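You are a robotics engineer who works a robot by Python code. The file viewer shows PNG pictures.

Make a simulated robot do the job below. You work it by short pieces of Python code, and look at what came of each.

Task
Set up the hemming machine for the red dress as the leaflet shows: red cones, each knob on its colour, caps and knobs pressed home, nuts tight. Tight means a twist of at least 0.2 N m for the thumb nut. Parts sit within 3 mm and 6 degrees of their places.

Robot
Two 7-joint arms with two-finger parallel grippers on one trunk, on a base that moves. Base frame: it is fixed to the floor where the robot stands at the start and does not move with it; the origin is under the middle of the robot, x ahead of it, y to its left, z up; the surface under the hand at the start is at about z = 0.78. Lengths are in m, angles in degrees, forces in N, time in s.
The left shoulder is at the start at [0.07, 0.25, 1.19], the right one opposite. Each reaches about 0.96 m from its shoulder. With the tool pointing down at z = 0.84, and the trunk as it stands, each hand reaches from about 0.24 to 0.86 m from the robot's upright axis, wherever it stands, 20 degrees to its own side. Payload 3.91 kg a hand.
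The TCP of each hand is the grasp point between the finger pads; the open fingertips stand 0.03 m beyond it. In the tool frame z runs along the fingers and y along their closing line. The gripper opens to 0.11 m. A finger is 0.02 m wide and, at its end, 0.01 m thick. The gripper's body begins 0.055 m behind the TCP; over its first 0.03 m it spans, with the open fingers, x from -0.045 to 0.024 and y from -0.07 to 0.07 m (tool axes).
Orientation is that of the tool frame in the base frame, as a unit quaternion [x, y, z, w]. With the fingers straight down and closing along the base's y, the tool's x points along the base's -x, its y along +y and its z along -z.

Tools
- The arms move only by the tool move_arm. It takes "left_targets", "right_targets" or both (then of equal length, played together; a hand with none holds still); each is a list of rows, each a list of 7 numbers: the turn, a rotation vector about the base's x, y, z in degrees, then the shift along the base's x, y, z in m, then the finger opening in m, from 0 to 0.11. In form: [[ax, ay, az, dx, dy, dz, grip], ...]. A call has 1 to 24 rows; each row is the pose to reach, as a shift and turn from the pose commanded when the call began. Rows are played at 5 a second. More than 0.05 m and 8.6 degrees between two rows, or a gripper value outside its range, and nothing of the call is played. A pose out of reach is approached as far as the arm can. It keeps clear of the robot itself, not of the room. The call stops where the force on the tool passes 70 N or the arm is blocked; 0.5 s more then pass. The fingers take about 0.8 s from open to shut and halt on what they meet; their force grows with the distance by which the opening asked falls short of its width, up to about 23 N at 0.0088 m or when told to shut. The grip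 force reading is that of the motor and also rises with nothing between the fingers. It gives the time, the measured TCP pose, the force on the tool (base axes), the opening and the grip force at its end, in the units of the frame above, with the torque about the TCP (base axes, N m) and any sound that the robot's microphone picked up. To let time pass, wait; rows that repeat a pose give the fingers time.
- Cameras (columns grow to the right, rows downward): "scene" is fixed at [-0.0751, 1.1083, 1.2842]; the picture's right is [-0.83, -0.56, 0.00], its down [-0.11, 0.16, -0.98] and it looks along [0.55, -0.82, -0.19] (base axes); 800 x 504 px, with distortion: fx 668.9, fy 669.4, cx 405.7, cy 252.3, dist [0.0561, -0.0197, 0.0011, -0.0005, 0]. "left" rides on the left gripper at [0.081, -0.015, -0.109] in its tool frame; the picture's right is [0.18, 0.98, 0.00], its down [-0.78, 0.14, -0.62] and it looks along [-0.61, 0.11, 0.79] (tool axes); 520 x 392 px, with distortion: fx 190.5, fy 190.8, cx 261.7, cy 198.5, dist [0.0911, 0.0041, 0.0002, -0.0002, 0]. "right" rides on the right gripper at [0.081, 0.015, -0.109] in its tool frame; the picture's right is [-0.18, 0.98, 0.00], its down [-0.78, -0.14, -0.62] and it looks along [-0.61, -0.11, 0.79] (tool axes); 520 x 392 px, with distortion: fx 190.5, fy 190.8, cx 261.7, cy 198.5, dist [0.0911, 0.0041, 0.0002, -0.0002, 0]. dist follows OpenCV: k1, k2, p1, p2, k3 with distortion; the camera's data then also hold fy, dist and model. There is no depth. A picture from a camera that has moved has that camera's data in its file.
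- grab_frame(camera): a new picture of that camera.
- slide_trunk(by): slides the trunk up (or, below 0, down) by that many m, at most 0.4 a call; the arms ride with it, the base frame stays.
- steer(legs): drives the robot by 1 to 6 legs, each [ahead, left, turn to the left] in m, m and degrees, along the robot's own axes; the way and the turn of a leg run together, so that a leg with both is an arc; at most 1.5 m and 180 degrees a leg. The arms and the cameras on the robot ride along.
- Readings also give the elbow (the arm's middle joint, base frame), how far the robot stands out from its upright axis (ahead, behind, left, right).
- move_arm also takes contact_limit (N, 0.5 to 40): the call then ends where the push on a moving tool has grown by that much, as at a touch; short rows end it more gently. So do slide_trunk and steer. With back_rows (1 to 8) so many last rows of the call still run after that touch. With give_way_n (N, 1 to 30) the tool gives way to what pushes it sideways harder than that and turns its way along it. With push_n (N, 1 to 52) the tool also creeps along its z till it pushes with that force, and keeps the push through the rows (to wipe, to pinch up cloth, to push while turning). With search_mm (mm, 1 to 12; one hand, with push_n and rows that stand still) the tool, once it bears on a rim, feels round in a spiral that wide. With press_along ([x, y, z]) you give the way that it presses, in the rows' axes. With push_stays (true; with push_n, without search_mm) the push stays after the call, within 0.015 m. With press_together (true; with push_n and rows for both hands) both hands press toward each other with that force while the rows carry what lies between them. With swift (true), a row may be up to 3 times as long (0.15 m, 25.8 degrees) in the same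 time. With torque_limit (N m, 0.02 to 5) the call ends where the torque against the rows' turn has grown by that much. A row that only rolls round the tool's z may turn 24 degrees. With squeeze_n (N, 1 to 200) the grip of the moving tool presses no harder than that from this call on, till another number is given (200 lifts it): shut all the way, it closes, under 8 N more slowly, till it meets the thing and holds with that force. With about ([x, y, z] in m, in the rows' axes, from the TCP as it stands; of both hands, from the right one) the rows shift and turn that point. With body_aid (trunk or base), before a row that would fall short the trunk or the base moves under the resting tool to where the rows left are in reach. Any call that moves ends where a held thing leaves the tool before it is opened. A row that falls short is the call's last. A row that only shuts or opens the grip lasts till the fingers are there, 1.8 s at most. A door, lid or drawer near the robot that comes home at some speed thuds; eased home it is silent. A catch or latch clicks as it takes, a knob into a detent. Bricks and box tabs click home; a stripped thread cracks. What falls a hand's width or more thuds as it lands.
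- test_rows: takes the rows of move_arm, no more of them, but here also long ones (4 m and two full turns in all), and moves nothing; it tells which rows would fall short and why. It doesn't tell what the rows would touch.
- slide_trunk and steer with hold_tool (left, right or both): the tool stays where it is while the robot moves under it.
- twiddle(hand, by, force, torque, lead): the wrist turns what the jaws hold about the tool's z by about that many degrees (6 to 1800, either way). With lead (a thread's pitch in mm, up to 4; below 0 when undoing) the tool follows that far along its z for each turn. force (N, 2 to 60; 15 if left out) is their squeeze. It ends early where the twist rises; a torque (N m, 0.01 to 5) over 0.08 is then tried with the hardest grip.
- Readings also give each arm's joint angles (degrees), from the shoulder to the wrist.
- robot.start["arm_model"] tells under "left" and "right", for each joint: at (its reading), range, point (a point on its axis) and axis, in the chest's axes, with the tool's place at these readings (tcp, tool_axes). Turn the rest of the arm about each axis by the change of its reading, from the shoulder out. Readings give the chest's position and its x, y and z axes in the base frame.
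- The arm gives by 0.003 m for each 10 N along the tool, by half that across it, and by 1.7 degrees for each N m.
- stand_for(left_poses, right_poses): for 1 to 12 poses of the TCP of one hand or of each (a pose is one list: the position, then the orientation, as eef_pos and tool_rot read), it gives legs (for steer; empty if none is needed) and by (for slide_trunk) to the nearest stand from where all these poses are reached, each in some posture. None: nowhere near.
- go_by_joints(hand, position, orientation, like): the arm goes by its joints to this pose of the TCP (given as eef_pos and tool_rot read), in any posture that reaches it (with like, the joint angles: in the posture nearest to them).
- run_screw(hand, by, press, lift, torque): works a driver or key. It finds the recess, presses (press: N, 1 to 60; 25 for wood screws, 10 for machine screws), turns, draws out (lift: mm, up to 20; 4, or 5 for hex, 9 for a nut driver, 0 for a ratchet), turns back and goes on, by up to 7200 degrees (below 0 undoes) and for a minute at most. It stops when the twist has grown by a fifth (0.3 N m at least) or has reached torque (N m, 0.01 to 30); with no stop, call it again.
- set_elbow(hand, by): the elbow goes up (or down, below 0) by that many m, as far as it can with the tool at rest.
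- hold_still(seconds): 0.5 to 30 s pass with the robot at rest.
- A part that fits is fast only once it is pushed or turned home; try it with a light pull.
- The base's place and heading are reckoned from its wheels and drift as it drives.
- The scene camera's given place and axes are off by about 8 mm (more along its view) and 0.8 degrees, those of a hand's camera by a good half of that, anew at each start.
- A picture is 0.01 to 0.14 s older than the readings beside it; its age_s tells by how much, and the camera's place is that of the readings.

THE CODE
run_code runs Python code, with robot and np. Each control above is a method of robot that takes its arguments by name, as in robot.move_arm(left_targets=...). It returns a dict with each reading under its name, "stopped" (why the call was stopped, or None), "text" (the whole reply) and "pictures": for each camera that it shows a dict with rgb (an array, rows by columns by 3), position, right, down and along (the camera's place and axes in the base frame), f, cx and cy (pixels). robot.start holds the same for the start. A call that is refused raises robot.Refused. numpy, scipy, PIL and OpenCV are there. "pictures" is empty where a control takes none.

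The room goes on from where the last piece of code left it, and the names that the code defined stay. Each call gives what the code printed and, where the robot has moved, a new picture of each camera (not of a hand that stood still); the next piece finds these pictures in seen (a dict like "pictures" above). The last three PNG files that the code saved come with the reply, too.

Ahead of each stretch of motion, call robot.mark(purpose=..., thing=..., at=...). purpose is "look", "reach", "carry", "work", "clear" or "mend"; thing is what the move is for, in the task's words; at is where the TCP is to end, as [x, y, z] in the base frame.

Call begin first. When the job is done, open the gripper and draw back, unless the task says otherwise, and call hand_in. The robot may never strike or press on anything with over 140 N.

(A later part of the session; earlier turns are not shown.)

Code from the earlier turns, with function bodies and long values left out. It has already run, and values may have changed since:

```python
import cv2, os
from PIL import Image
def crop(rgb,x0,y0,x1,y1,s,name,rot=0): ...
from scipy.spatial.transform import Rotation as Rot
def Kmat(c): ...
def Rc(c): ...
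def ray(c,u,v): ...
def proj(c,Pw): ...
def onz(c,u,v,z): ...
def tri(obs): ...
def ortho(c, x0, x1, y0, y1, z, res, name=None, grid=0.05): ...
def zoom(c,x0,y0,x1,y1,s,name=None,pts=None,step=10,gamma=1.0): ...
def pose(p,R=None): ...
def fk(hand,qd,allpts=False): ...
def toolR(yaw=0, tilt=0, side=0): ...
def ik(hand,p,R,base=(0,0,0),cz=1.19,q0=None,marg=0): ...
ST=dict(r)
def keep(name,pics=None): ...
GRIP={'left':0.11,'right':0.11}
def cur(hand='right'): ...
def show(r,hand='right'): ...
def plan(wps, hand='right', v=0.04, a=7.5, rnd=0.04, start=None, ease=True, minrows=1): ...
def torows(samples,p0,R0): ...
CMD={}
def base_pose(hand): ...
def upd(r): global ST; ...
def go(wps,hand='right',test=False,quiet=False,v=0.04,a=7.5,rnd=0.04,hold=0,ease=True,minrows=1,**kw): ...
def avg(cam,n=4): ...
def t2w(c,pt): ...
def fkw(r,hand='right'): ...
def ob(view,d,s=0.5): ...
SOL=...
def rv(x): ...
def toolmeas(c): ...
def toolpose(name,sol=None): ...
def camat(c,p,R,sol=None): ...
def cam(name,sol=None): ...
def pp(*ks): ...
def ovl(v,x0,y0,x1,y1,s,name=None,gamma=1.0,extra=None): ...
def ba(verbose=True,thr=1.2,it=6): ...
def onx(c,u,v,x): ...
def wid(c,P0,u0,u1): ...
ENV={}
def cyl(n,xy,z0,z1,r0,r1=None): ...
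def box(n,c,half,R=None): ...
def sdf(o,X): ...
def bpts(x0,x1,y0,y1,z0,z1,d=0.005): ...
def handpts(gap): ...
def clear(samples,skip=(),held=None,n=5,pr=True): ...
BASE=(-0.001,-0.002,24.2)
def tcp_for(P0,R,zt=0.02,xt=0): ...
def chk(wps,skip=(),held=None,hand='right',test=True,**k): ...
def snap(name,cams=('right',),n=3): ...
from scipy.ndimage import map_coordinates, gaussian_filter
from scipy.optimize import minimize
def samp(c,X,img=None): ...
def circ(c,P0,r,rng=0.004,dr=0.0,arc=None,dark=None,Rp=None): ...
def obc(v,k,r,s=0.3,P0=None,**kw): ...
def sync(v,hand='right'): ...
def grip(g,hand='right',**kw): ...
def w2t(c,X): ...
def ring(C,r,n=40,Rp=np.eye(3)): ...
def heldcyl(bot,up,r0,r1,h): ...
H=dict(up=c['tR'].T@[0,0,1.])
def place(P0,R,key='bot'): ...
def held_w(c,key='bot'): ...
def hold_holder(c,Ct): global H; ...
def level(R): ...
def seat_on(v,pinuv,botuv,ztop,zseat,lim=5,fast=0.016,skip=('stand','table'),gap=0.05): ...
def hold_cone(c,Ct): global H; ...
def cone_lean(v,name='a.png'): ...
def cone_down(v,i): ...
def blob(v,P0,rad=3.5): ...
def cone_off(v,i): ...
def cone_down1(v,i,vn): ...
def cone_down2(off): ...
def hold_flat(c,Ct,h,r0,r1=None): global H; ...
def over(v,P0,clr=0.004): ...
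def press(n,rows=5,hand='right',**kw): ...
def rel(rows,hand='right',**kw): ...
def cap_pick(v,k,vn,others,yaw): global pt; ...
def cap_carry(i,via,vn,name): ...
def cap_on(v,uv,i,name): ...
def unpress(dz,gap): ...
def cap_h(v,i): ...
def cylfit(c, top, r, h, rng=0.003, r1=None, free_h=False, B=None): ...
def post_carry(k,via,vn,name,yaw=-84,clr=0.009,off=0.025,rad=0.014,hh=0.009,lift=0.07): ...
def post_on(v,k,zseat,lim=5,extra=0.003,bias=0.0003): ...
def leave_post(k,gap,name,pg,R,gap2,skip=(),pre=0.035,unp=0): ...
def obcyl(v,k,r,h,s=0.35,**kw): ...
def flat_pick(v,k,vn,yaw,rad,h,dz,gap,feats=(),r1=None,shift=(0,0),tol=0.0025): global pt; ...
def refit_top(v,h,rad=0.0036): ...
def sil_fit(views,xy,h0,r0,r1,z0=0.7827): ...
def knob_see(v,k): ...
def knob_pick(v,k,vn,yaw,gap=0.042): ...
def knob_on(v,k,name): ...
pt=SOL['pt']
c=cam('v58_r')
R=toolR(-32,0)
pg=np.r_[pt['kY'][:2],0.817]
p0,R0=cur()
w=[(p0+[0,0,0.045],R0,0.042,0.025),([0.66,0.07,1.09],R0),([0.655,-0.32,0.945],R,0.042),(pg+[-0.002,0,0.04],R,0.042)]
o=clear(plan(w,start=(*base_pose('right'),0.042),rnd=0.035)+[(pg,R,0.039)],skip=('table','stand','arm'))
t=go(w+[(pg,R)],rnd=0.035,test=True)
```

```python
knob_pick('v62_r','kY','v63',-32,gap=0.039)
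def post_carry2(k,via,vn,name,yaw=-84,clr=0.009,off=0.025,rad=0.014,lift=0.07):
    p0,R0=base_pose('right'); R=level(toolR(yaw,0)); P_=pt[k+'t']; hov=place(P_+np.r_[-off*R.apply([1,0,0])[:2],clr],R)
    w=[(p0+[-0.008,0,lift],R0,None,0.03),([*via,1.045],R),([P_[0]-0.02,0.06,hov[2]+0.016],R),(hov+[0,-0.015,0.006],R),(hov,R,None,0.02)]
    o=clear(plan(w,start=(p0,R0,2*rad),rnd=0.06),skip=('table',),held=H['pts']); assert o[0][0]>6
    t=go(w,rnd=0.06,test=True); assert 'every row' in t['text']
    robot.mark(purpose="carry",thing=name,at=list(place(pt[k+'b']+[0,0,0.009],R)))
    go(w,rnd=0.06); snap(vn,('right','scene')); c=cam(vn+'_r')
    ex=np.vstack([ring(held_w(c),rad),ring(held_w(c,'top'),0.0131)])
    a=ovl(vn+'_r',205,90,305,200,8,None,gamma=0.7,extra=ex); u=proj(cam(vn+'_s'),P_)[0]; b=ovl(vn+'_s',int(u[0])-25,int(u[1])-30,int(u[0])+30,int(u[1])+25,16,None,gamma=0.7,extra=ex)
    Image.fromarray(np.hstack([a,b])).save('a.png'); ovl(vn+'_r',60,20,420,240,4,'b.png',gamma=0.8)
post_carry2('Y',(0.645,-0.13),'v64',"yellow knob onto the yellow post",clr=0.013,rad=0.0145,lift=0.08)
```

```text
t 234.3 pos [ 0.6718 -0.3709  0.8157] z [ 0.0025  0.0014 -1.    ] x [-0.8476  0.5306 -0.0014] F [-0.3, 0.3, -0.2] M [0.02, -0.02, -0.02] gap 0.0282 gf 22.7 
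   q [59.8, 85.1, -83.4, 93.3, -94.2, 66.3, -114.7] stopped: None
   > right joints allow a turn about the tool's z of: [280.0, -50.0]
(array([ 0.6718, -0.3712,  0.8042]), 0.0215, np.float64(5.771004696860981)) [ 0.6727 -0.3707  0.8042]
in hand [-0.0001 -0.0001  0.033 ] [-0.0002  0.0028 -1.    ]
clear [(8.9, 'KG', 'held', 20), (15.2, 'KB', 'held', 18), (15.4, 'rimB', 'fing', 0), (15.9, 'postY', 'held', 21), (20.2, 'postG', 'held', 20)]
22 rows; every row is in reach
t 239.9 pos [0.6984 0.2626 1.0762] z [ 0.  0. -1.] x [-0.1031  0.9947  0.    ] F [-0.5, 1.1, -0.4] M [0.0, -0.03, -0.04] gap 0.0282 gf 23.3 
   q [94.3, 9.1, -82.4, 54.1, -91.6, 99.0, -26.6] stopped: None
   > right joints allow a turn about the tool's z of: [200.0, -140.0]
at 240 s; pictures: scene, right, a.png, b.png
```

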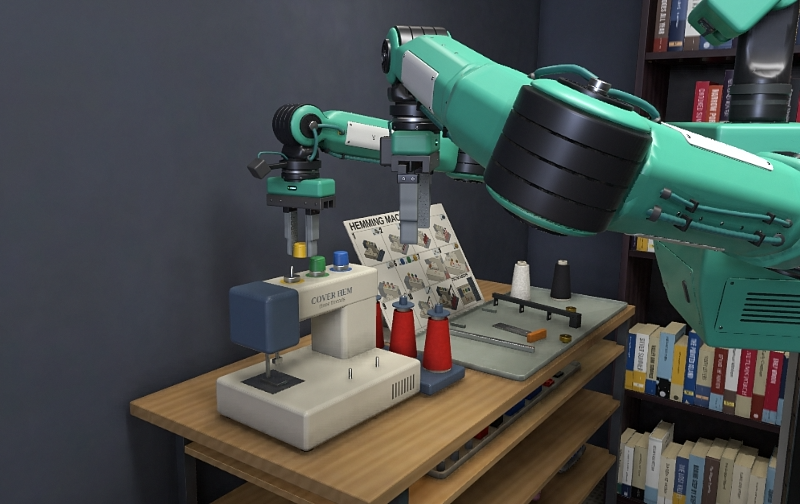

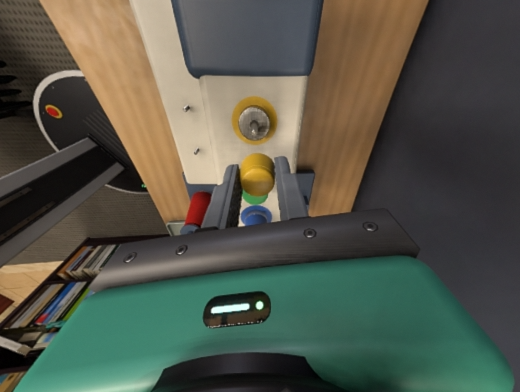

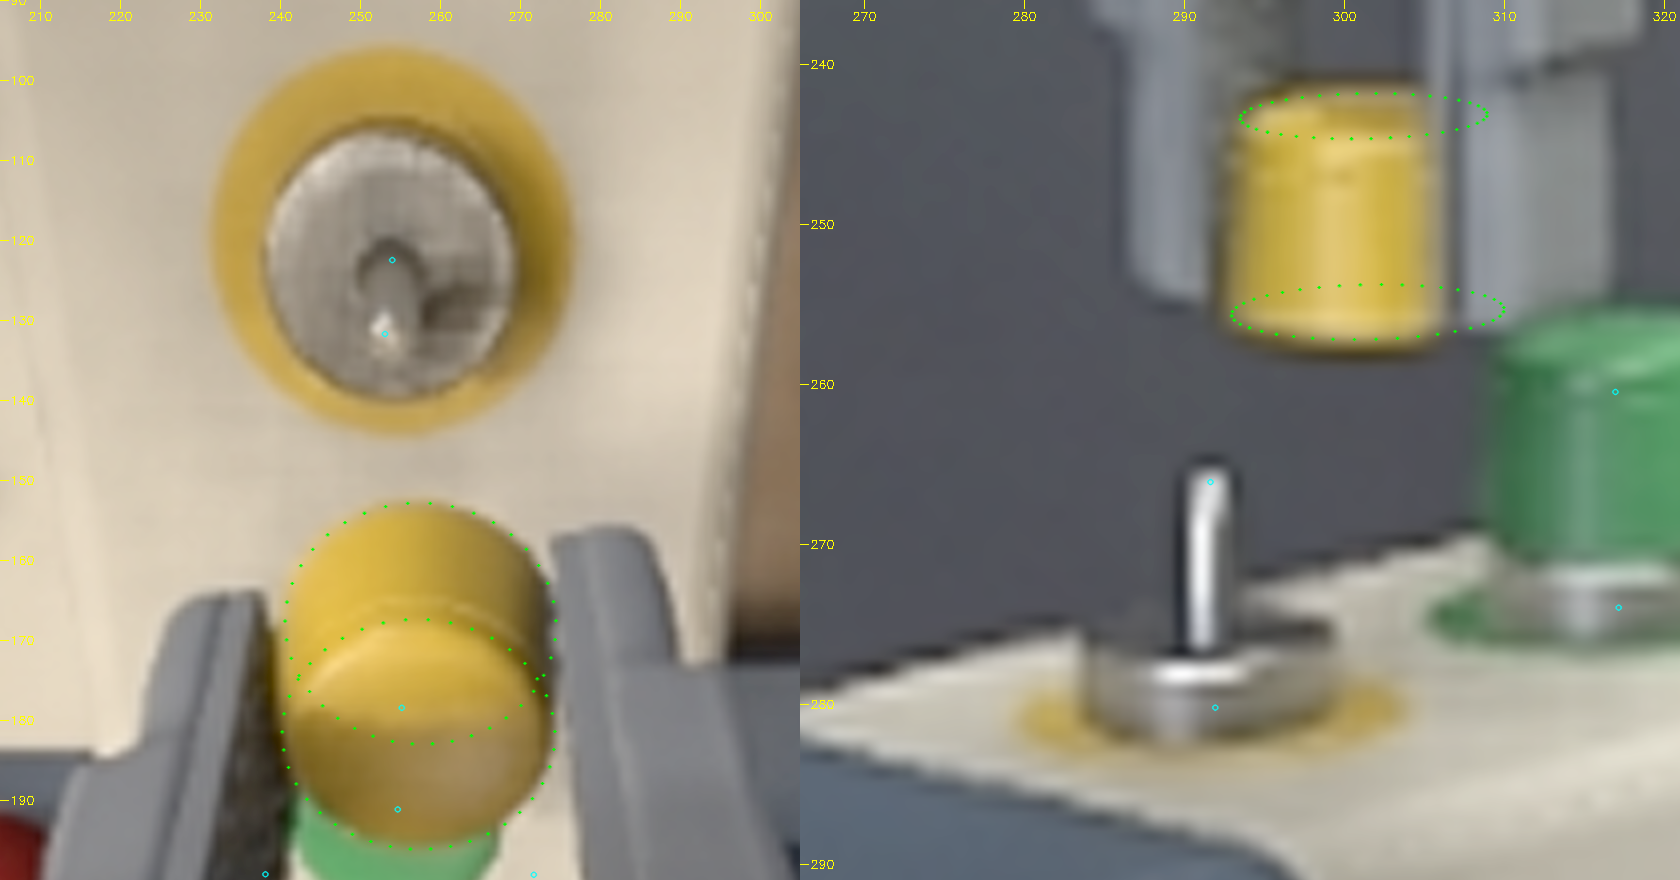

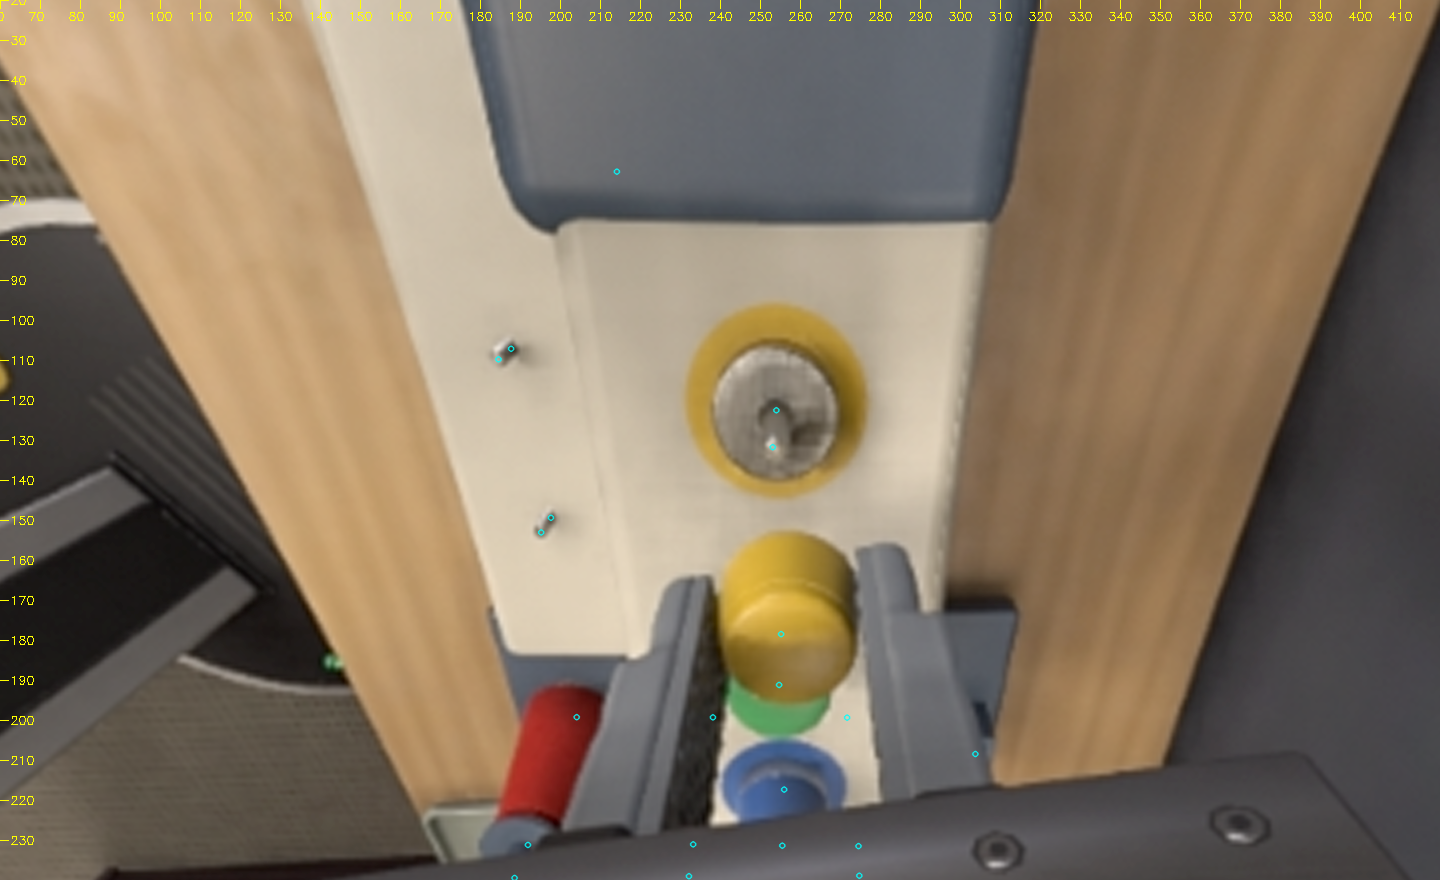

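```python
obc('v64_r','Yb',0.021,s=0.25); obc('v64_r','Bb',0.021,s=0.5,arc=(0,180))
ob('v64_r',dict(Yt=(253.1,131.6,0.4),s2t=(184.7,109.3),s2b=(187.6,106.6),s1t=(195.3,152.5),s1b=(197.6,149.2)))
ba(False); pt=SOL['pt']; print(SOL['view']['v64_r']*1000)
r=knob_on('v64_r','Y',"press the yellow knob home")
```

```text
v64_r Yb [0.6975 0.2891 1.0045] r 21.0 sc 7.2 [254.2 122.3]
v64_r Bb [0.6879 0.1694 1.0045] r 21.0 sc 9.4 [256.2 217.3]
[-0.1354 -0.1387 -0.033  -0.4006  0.1512  0.2024]
moved in hand [-0.1053  0.1655  0.    ]
post [0.6974 0.2893 1.0292]
shift mm [-1.172  26.9462 -9.7086]
seat [0.6974 0.2894 1.0465]
t 242.9 pos [0.6978 0.2886 1.0461] z [-0.0013 -0.0015 -1.    ] x [-0.1031  0.9947 -0.0013] F [-2.9, -2.3, 1.5] M [-0.05, 0.09, 0.02] gap 0.0282 gf 23.1 
   q [92.5, 4.6, -83.6, 48.1, -92.7, 96.5, -28.3] stopped: None
   > right joints allow a turn about the tool's z of: [200.0, -140.0]
   > heard: snap
t 244.0 pos [0.6975 0.2885 1.0459] z [ 0.0068  0.0046 -1.    ] x [-0.1045  0.9945  0.0039] F [-0.6, -0.5, 19.9] M [-0.01, 0.0, -0.02] gap 0.0282 gf 23.3 
   q [92.4, 4.7, -83.6, 48.2, -92.9, 96.1, -28.3] stopped: None
   > right joints allow a turn about the tool's z of: [200.0, -140.0]
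at 244 s; pictures: scene, right
```

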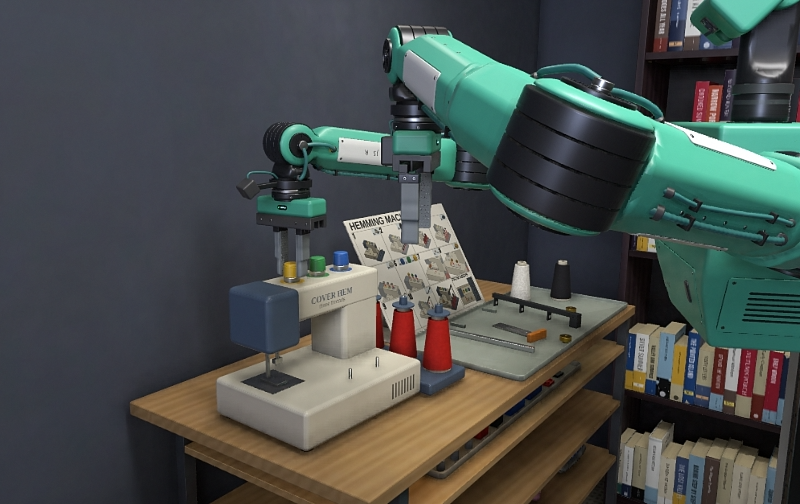

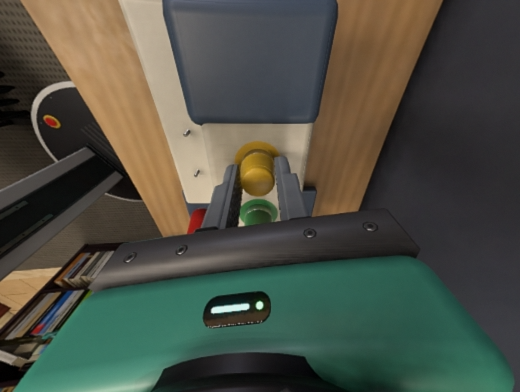

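```python
cyl('KY',pt['Yb'],1.013,1.036,0.0146,0.0132)
pp('g1','g2','s1t','s2t','s1b','s2b')
def boxcorn(b,ang,org):
    x0,x1,y0,y1,z0,z1=b; Rz=Rot.from_euler('z',ang,degrees=True)
    return Rz.apply([[x,y,0] for x in(x0,x1) for y in(y0,y1) for z in(z0,z1)])+np.array([[org[0],org[1],z] for x in(x0,x1) for y in(y0,y1) for z in(z0,z1)])
def hull_fit(views,fn,x0,step=0.001,hps=(3,1.5,0.8),col=None):
    cs=[cam(v) if isinstance(v,str) else v for v in views]; imgs=[gaussian_filter(c['rgb'].astype(float),(0.5,0.5,0)) for c in cs]
    if col is not None: imgs=[(im@np.array(col))[...,None] for im in imgs]
    def sc(x,hp):
        o=0
        for c,im in zip(cs,imgs):
            C=fn(x); Rm=Rc(c); q=(C-c['position'])@Rm; n=(q[:,:2]/q[:,2:]).astype(np.float32); idx=cv2.convexHull(n,returnPoints=False)[:,0]
            t=np.linspace(0.05,0.95,14)[:,None]; Pp=[];Nn=[];Wt=[]
            for a,b in zip(idx,np.roll(idx,-1)):
                uv=proj(c,C[a]+(C[b]-C[a])*t); T_=np.gradient(uv,axis=0); L=np.linalg.norm(T_,axis=1)+1e-9; Pp.append(uv); Nn.append(np.stack([T_[:,1],-T_[:,0]],1)/L[:,None]); Wt.append(L**0.5)
            Pp,Nn,Wt=np.vstack(Pp),np.vstack(Nn),np.concatenate(Wt)
            f=lambda Q: np.stack([map_coordinates(im[...,k],[Q[:,1],Q[:,0]],order=1,mode='nearest') for k in range(im.shape[2])],1)
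            o-=(np.sqrt(np.linalg.norm(f(Pp+hp*Nn)-f(Pp-hp*Nn),axis=1)+2)*Wt).sum()/Wt.sum()
        return o
    x=np.array(x0,float)
    for hp in hps: x=minimize(sc,x,args=(hp,),method='Nelder-Mead',options=dict(initial_simplex=np.vstack([x,x+np.diag(np.broadcast_to(step,x.shape))]),xatol=2e-5,fatol=1e-4,maxfev=700)).x
    return x
GA=np.degrees(np.arctan2(*(pt['g2']-pt['g1'])[1::-1])); print(GA,np.linalg.norm(pt['g2']-pt['g1']),np.degrees(np.arctan2(*(pt['s1t']-pt['s2t'])[1::-1])),np.linalg.norm(pt['s2t']-pt['s1t']))
FB=hull_fit(['v8_r','v3_r','v45_r','v46_r','v4_r','v1_r'],lambda x:boxcorn([*x[:4],0.7827,x[4]],GA,pt['g1']),[-0.043,-0.033,-0.015,0.045,0.803],col=[1,0,-1]); print(FB)
ex=boxcorn([*FB[:4],0.7827,FB[4]],GA,pt['g1']); ex=np.vstack([ex,boxcorn([-0.033,0.090,-0.015,0.015,0.7827,0.7862],GA,pt['g1'])])
ovl('v8_r',80,30,310,170,6,'a.png',extra=ex); ovl('v58_r',0,30,230,170,6,'b.png',extra=ex)
```

```text
g1 [ 0.5112 -0.3029  0.7871] [0.3 0.3 0.6]
g2 [ 0.5796 -0.3189  0.7868] [0.3 0.3 0.6]
s1t [0.5799 0.204  0.8654] [0.4 0.4 0.6]
s2t [0.5854 0.2735 0.8653] [0.4 0.4 0.6]
s1b [0.58   0.2037 0.8491] [0.4 0.4 0.6]
s2b [0.5855 0.2736 0.8492] [0.4 0.4 0.7]
-13.168356291903278 0.07019788006848045 -94.50606212344493 0.06978808163885575
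[-0.0449 -0.0356 -0.0146  0.0448  0.8022]
at 244 s; pictures: a.png, b.png
```

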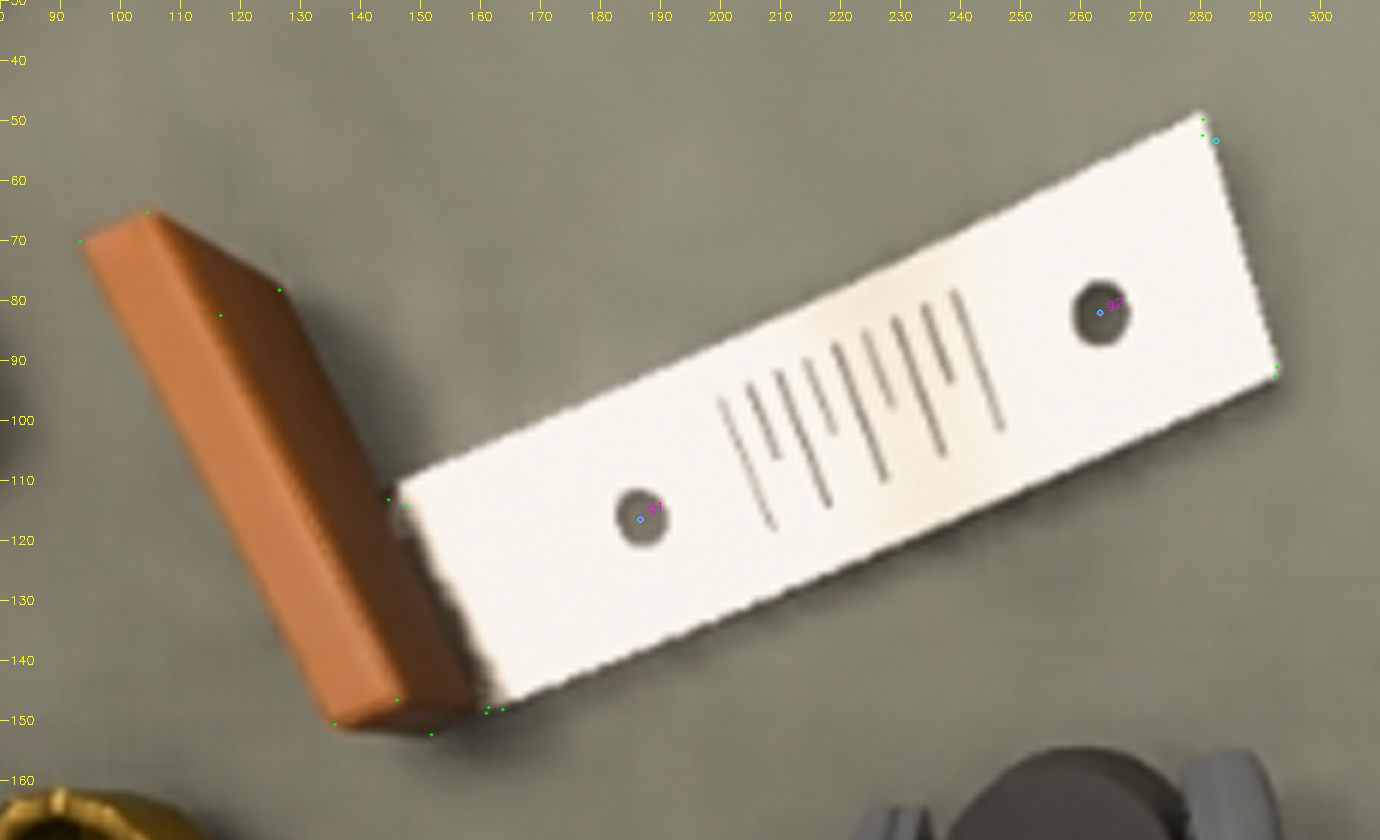

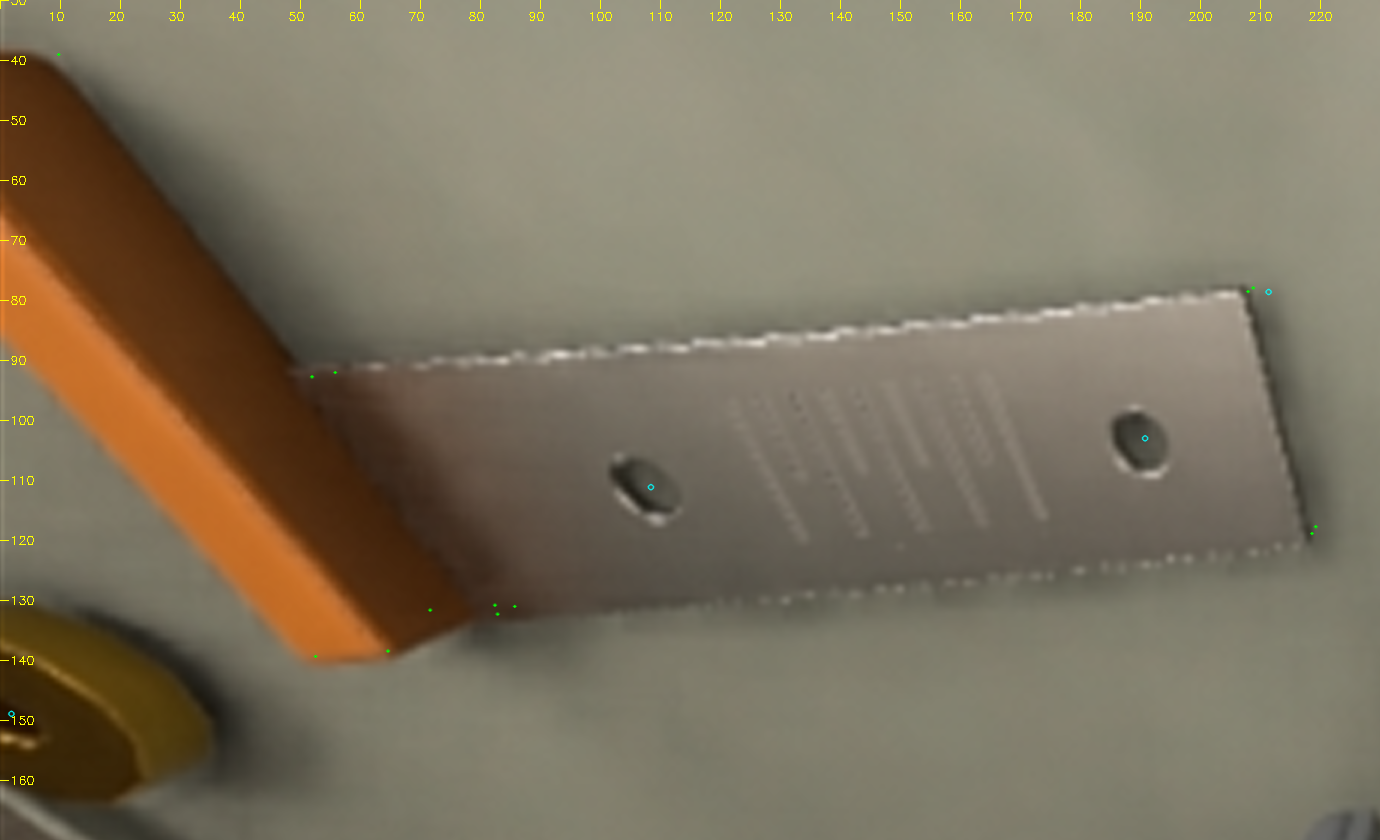

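```python
pl,Rl=cur('left'); box('Lhand',pl+Rl.apply([0.02,0,-0.11]),[0.085,0.072,0.14],Rl); ENV.pop('Lhand'); box('Lfing',pl+Rl.apply([0,0,-0.015]),[0.012,0.072,0.045],Rl); box('Lbody',pl+Rl.apply([0.025,0,-0.15]),[0.08,0.07,0.095],Rl)
RG=Rot.from_euler('z',GA,degrees=True)
Gp=np.r_[(pt['g1']+RG.apply([-0.040,0.005,0]))[:2],0.7925]
Rg=toolR(GA-90,-25); pg=tcp_for(Gp,Rg,zt=0.03); print(pg)
box('fence',np.r_[(pt['g1']+RG.apply([-0.040,0.015,0]))[:2],0.7925],[0.005,0.03,0.01],RG); box('plate',np.r_[(pt['g1']+RG.apply([0.0275,0,0]))[:2],0.785],[0.0625,0.015,0.002],RG)
clear([(pg,Rg,0.026)],skip=('table',)); print(ik('right',pg,Rg,BASE,q0=ST['right_joint angles']))
SA=-94.65; RS=Rot.from_euler('z',SA,degrees=True)
Gt_=np.r_[(pt['s2b']+RS.apply([-0.040,0.005,0]))[:2],0.849+0.0098]; Rt=toolR(SA-90,-25); ptg=tcp_for(Gt_,Rt,zt=0.03); print(ptg)
for dz in(0,0.03,0.06): clear([(ptg+[0,0,dz],Rt,0.026)],skip=('bed',))
print(ik('right',ptg,Rt,BASE,q0=[70,20,-75,90,-110,70,80]))
p0,R0=cur(); 
w=[(p0+[0,0,0.045],R0,0.042,0.025),([0.65,0.07,1.095],R0),([0.485,-0.26,0.93],Rg,0.03),(pg+[0,0,0.04],Rg,0.028)]
o=clear(plan(w,start=(p0,R0,0.042),rnd=0.035),skip=('table','stand','arm'))
```

```text
[ 0.4705 -0.3013  0.8197]
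clear [(1.5, 'plate', 'fing', 0), (8.0, 'fence', 'fing', 0), (14.6, 'nut1', 'fing', 0), (44.9, 'rim', 'fing', 0), (64.8, 'bar', 'body', 0)]
(array([  74.5343,  106.4481, -115.5786,  125.4765,  -92.1003,   34.6086,
        -42.2043]), np.float64(0.00047141398415881353))
[0.5811 0.314  0.886 ]
clear [(12.8, 's2b', 'fing', 0), (23.8, 'arm', 'cam', 0), (27.7, 'head', 'cam', 0), (34.9, 'Lfing', 'wrist', 0), (49.1, 'KY', 'cam', 0)]
clear [(5.3, 'Lfing', 'wrist', 0), (24.7, 's2b', 'fing', 0), (48.1, 'head', 'fing', 0), (50.0, 'arm', 'cam', 0), (51.9, 'KY', 'cam', 0)]
clear [(2.1, 'Lfing', 'wrist', 0), (43.6, 'Lbody', 'wrist', 0), (47.9, 'head', 'fing', 0), (52.5, 's2b', 'fing', 0), (53.0, 'arm', 'fing', 0)]
(array([  75.3739,    3.6922,  -89.9367,   75.7873, -128.2065,   90.8074,
        102.2321]), np.float64(0.00015021434836542583))
clear [(7.1, 'KY', 'fing', 0), (16.4, 'DY', 'fing', 0), (17.3, 'postY', 'fing', 0), (26.3, 'KG', 'fing', 3), (26.9, 'KB', 'fing', 4)]
at 244 s; pictures: none, as the robot has not moved
```

```python
robot.mark(purpose="clear",thing="yellow knob",at=list(p0+[0,0,0.05]))
unpress(0.0115,0.042); snap('v65',('right',),1); sync('v65_r')
sm=plan(w,start=(*base_pose('right'),0.042),rnd=0.035); print(len(sm))
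s=np.linspace(0,1,len(sm)+1)[1:]; s=s*s*(3-2*s); lrows=[[0,0,0,-0.09*a,0.06*a,0.0,0.11] for a in s]
rrows=torows(sm,*base_pose('right')); t=robot.test_rows(left_targets=lrows,right_targets=rrows); print(t['text']); assert 'every row' in t['text']
robot.mark(purpose="reach",thing="hem guide",at=list(pg))
r=upd(robot.move_arm(left_targets=lrows,right_targets=rrows)); GRIP['right']=0.028; CMD['right']=sm[-1][:2]; show(r); show(r,'left')
pl,Rl=cur('left'); box('Lfing',pl+Rl.apply([0,0,-0.015]),[0.012,0.072,0.045],Rl); box('Lbody',pl+Rl.apply([0.025,0,-0.15]),[0.08,0.07,0.095],Rl)
snap('v66',('right',)); ovl('v66_r',160,60,440,240,5,'a.png',gamma=0.8,extra=ex)
```

```text
t 245.1 pos [0.6981 0.2888 1.0462] z [ 0.0028  0.0001 -1.    ] x [-0.1059  0.9944 -0.0001] F [-0.1, -0.6, 0.3] M [0.02, -0.04, 0.0] gap 0.0423 gf 0.1 
   q [92.6, 4.8, -83.6, 48.5, -92.8, 96.4, -28.0] stopped: None
   > right joints allow a turn about the tool's z of: [200.0, -140.0]
21
every row is in reach
t 250.6 pos [ 0.4716 -0.2998  0.8582] z [ 0.0931  0.4143 -0.9054] x [0.2109 0.8805 0.4246] F [-0.3, 1.3, 0.0] M [-0.02, 0.01, 0.01] gap 0.0279 gf 0.0 
   q [66.5, 110.1, -102.0, 128.8, -86.3, 38.4, -43.5] stopped: None
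   > left joints allow a turn about the tool's z of: [50.0, -290.0]
   > right joints allow a turn about the tool's z of: [210.0, -130.0]
t 250.6 pos [0.2937 0.4551 1.1628] z [-0.002  -0.0004 -1.    ] x [-0.9101 -0.4145  0.002 ] F [0.5, -0.8, 0.6] M [0.0, 0.0, -0.01] gap 0.1101 gf 0.0 
   q [105.1, 62.2, -79.5, 120.0, -71.4, 106.8, -118.8] stopped: None
   > left joints allow a turn about the tool's z of: [50.0, -290.0]
   > right joints allow a turn about the tool's z of: [210.0, -130.0]
at 251 s; pictures: scene, right, left, a.png
```

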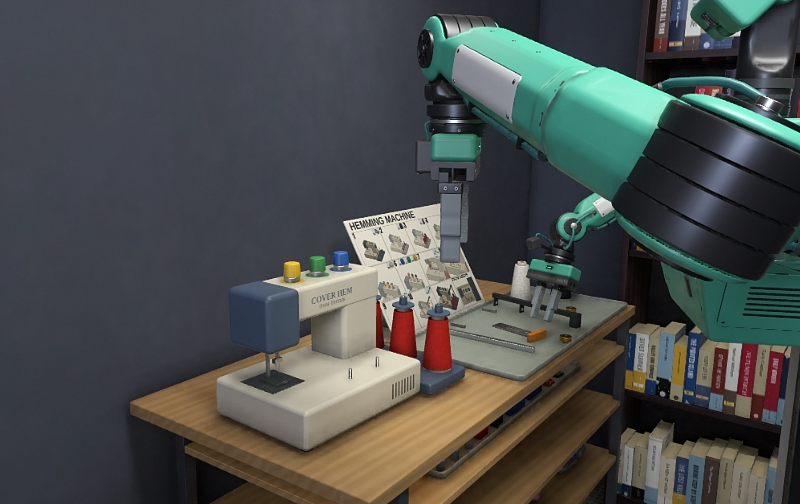

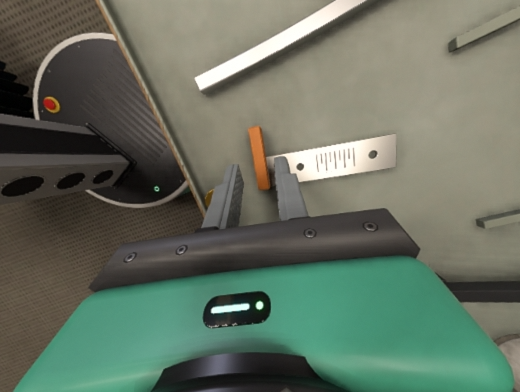

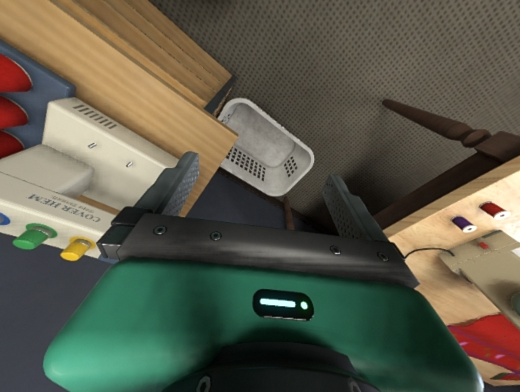

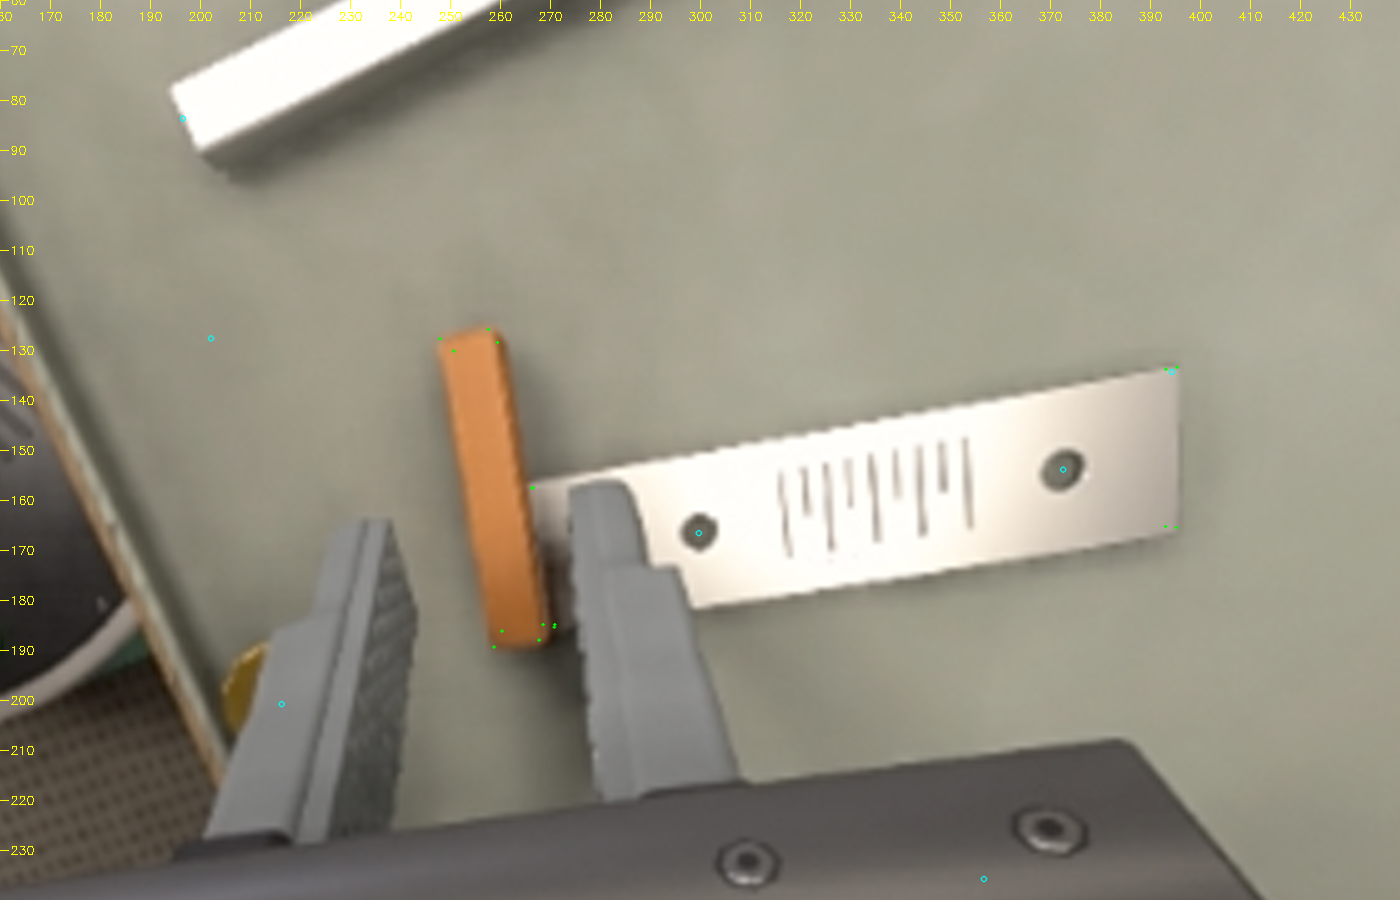

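```python
obc('v66_r','g1',0.0037,dark=True); obc('v66_r','g2',0.0037,dark=True); ob('v66_r',dict(mn=(196.8,84))); ba(False); pt=SOL['pt']; print(SOL['view']['v66_r']*1000)
sync('v66_r')
go([(pg+[0,0,0.02],Rg,0.026),(pg,Rg,0.024)],v=0.015)
r=grip(0.0)
snap('v67',('right','scene')); c=cam('v67_r')
g1=circ(c,pt['g1'],0.0037,dark=True)[0]; g2=circ(c,pt['g2'],0.0037,dark=True)[0]; print(g1,g2,pt['g1'],pt['g2'],w2t(c,g1),w2t(c,g2))
ovl('v67_r',200,90,460,230,5,'a.png',gamma=0.8,extra=np.vstack([ring(g1,0.0037,12),ring(g2,0.0037,12)]))
```

```text
v66_r g1 [ 0.5114 -0.3027  0.7871] r 3.7 sc 11.1 [299.8 166.3]
v66_r g2 [ 0.5794 -0.319   0.7868] r 3.7 sc 10.2 [372.4 154. ]
[-0.0781  0.0477  0.3294  0.0278 -0.0206  0.0471]
t 251.7 pos [ 0.4697 -0.3025  0.8194] z [ 0.0941  0.4104 -0.907 ] x [0.2109 0.8822 0.4211] F [0.5, -0.4, 0.5] M [0.02, -0.04, -0.04] gap 0.0239 gf 0.0 
   q [63.9, 106.5, -106.0, 125.9, -89.4, 32.2, -43.1] stopped: None
   > right joints allow a turn about the tool's z of: [210.0, -130.0]
t 252.5 pos [ 0.4702 -0.3026  0.8203] z [ 0.0983  0.4163 -0.9039] x [0.2068 0.8799 0.4278] F [-0.2, -0.1, 0.2] M [-0.04, 0.04, 0.04] gap 0.0111 gf 22.6 
   q [63.9, 106.5, -106.1, 125.8, -89.2, 31.7, -43.5] stopped: None
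   > right joints allow a turn about the tool's z of: [210.0, -130.0]
[ 0.5111 -0.3025  0.7871] [ 0.5793 -0.3186  0.7868] [ 0.5112 -0.3029  0.7871] [ 0.5795 -0.3189  0.7868] [-0.0054  0.04    0.0341] [-0.0057  0.11    0.0344]
at 253 s; pictures: scene, right, a.png
```

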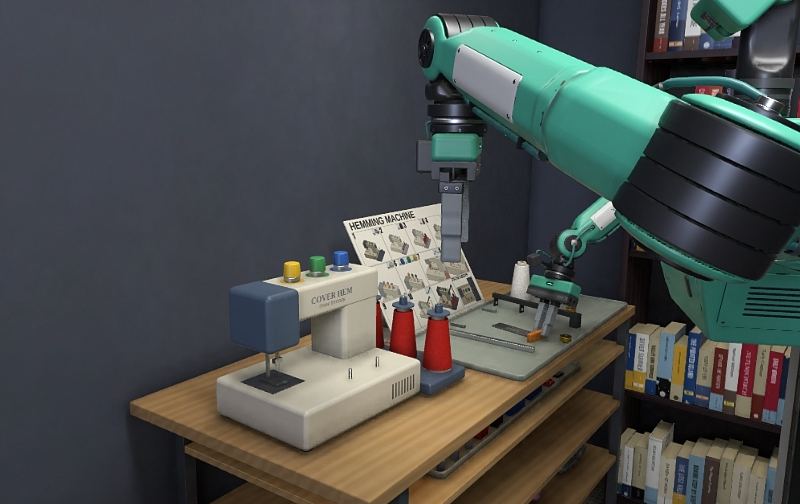

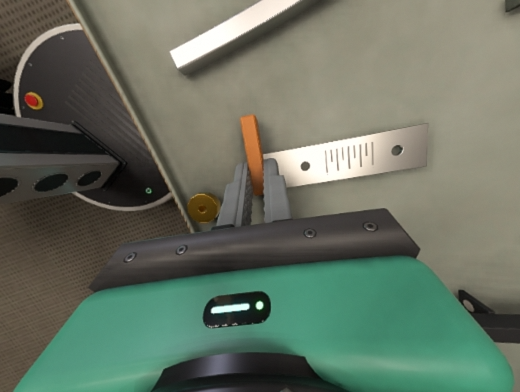

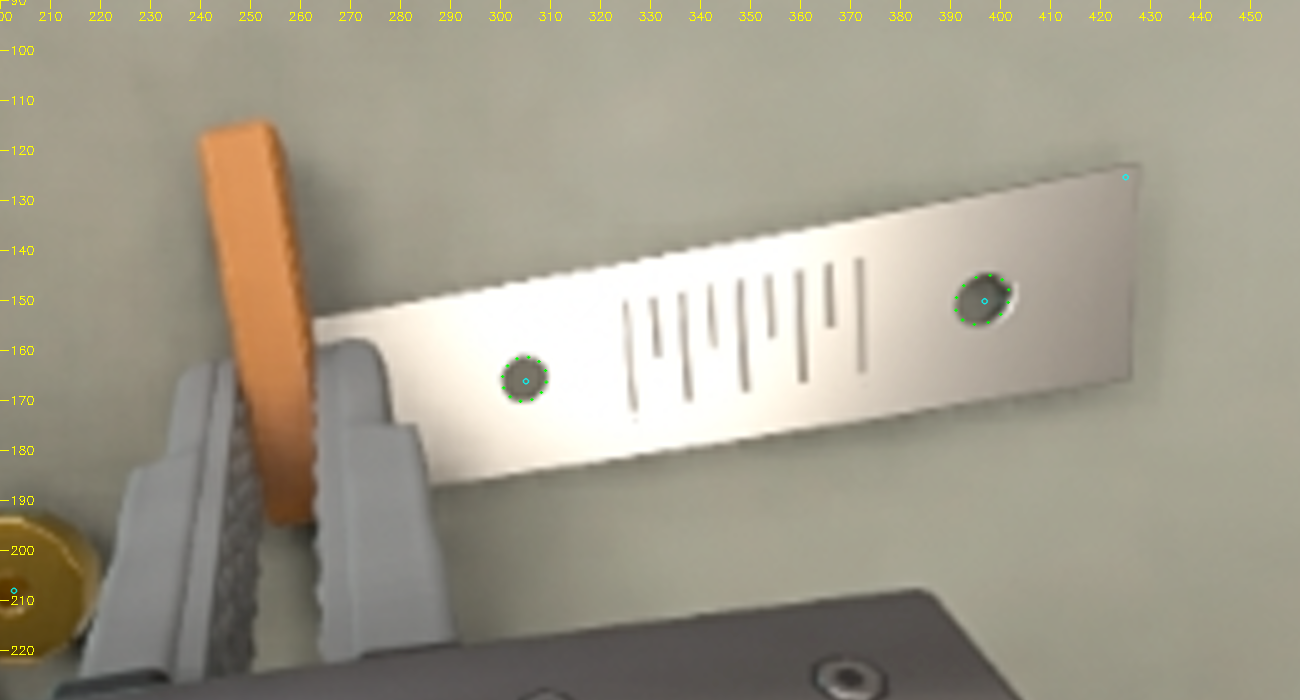

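```python
H=dict(up=c['tR'].T@[0,0,1.],g1=w2t(c,g1),g2=w2t(c,g2)); H['bot']=H['g1']-H['up']*0.0042
W=np.vstack([bpts(-0.045,-0.035,-0.015,0.045,0.7827,0.8027),bpts(-0.035,0.09,-0.015,0.015,0.7827,0.787)]); W[:,:2]=RG.apply(W)[:,:2]+g1[:2]; H['pts']=w2t(c,W)
ENV.pop('fence'); ENV.pop('plate'); sync('v67_r'); p0,R0=base_pose('right')
def align(R,ang):
    R=level(R); d=R.apply(H['g2']-H['g1']); return Rot.from_euler('z',ang-np.degrees(np.arctan2(d[1],d[0])),degrees=True)*R
R=align(Rt,SA); hov=place(pt['s2t']+[-0.026,0.002,0.009],R)
w=[(p0+[0,0,0.07],R0,None,0.028),([0.495,-0.15,0.975],toolR(-140,-25)),([0.515,0.10,0.995],R),([0.545,0.28,0.985],R),(hov,R,None,0.025)]
o=clear(plan(w,start=(p0,R0,0.011),rnd=0.05),skip=('table',),held=H['pts']); assert o[0][0]>8
t=go(w,rnd=0.05,test=True); assert 'every row' in t['text']
robot.mark(purpose="carry",thing="hem guide onto the two studs",at=list(place(pt['s2b'],R)))
r=go(w,rnd=0.05)
snap('v68',('right','scene')); c=cam('v68_r')
ex=np.vstack([ring(held_w(c,'g1'),0.0037,12),ring(held_w(c,'g2'),0.0037,12)])
ovl('v68_r',230,90,450,200,7,'a.png',gamma=0.8,extra=ex)
hw=H['pts']@c['tR'].T+c['tp']; ovl('v68_s',320,335,410,390,16,'b.png',gamma=0.8,extra=np.vstack([ex,hw[hw[:,2]<hw[:,2].min()+0.0012][::3]]))
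```

```text
clear [(13.6, 's1b', 'held', 22), (13.6, 's2b', 'held', 22), (19.8, 'pin1', 'held', 12), (20.6, 'CAPh1', 'held', 16), (26.9, 'nut1', 'fing', 0)]
23 rows; right hand would fall short: row 8, 9, 10, 11 (row 8: joint 4 at its end (1 is at the shoulder); short by 0.033 m and 7.0 degrees; another posture of the arm reaches the last pose; with body_aid the robot looks for a place from which the rows are in reach)
Traceback (most recent call last):
  File "code94", line 10, in <module>
    t=go(w,rnd=0.05,test=True); assert 'every row' in t['text']
                                       ^^^^^^^^^^^^^^^^^^^^^^^^
AssertionError
at 253 s; pictures: scene
```

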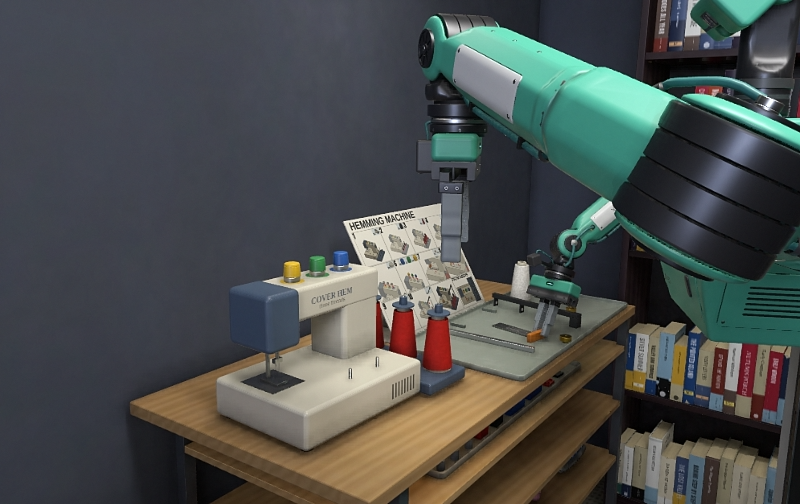

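```python
w=[(p0+[0.004,0,0.07],R0,None,0.028),([0.56,-0.17,0.975],toolR(-130,-25)),([0.555,0.09,1.0],toolR(-175,-25)),([0.55,0.28,0.99],R),(hov,R,None,0.025)]
o=clear(plan(w,start=(p0,R0,0.011),rnd=0.05),skip=('table',),held=H['pts']); assert o[0][0]>8
t=go(w,rnd=0.05,test=True); assert 'every row' in t['text']
robot.mark(purpose="carry",thing="hem guide onto the two studs",at=list(place(pt['s2b'],R)))
r=go(w,rnd=0.05)
snap('v68',('right','scene')); c=cam('v68_r')
ex=np.vstack([ring(held_w(c,'g1'),0.0037,12),ring(held_w(c,'g2'),0.0037,12)])
ovl('v68_r',230,90,450,200,7,'a.png',gamma=0.8,extra=ex)
hw=H['pts']@c['tR'].T+c['tp']; ovl('v68_s',320,335,410,390,16,'b.png',gamma=0.8,extra=np.vstack([ex,hw[hw[:,2]<hw[:,2].min()+0.0012][::3]]))
```

```text
clear [(13.6, 's1b', 'held', 22), (13.6, 's2b', 'held', 22), (25.4, 'pin1', 'held', 15), (26.3, 'CAPh1', 'held', 12), (27.1, 'bed', 'held', 22)]
23 rows; every row is in reach
t 258.2 pos [0.5534 0.3162 0.9123] z [ 0.4186 -0.0382 -0.9073] x [ 0.9046 -0.0714  0.4204] F [0.4, -0.6, -0.3] M [0.07, 0.02, 0.02] gap 0.0111 gf 23.2 
   q [79.2, 4.0, -90.4, 81.4, -124.4, 94.5, 106.1] stopped: None
   > right joints allow a turn about the tool's z of: [90.0, -280.0]
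at 258 s; pictures: scene, right, a.png, b.png
```

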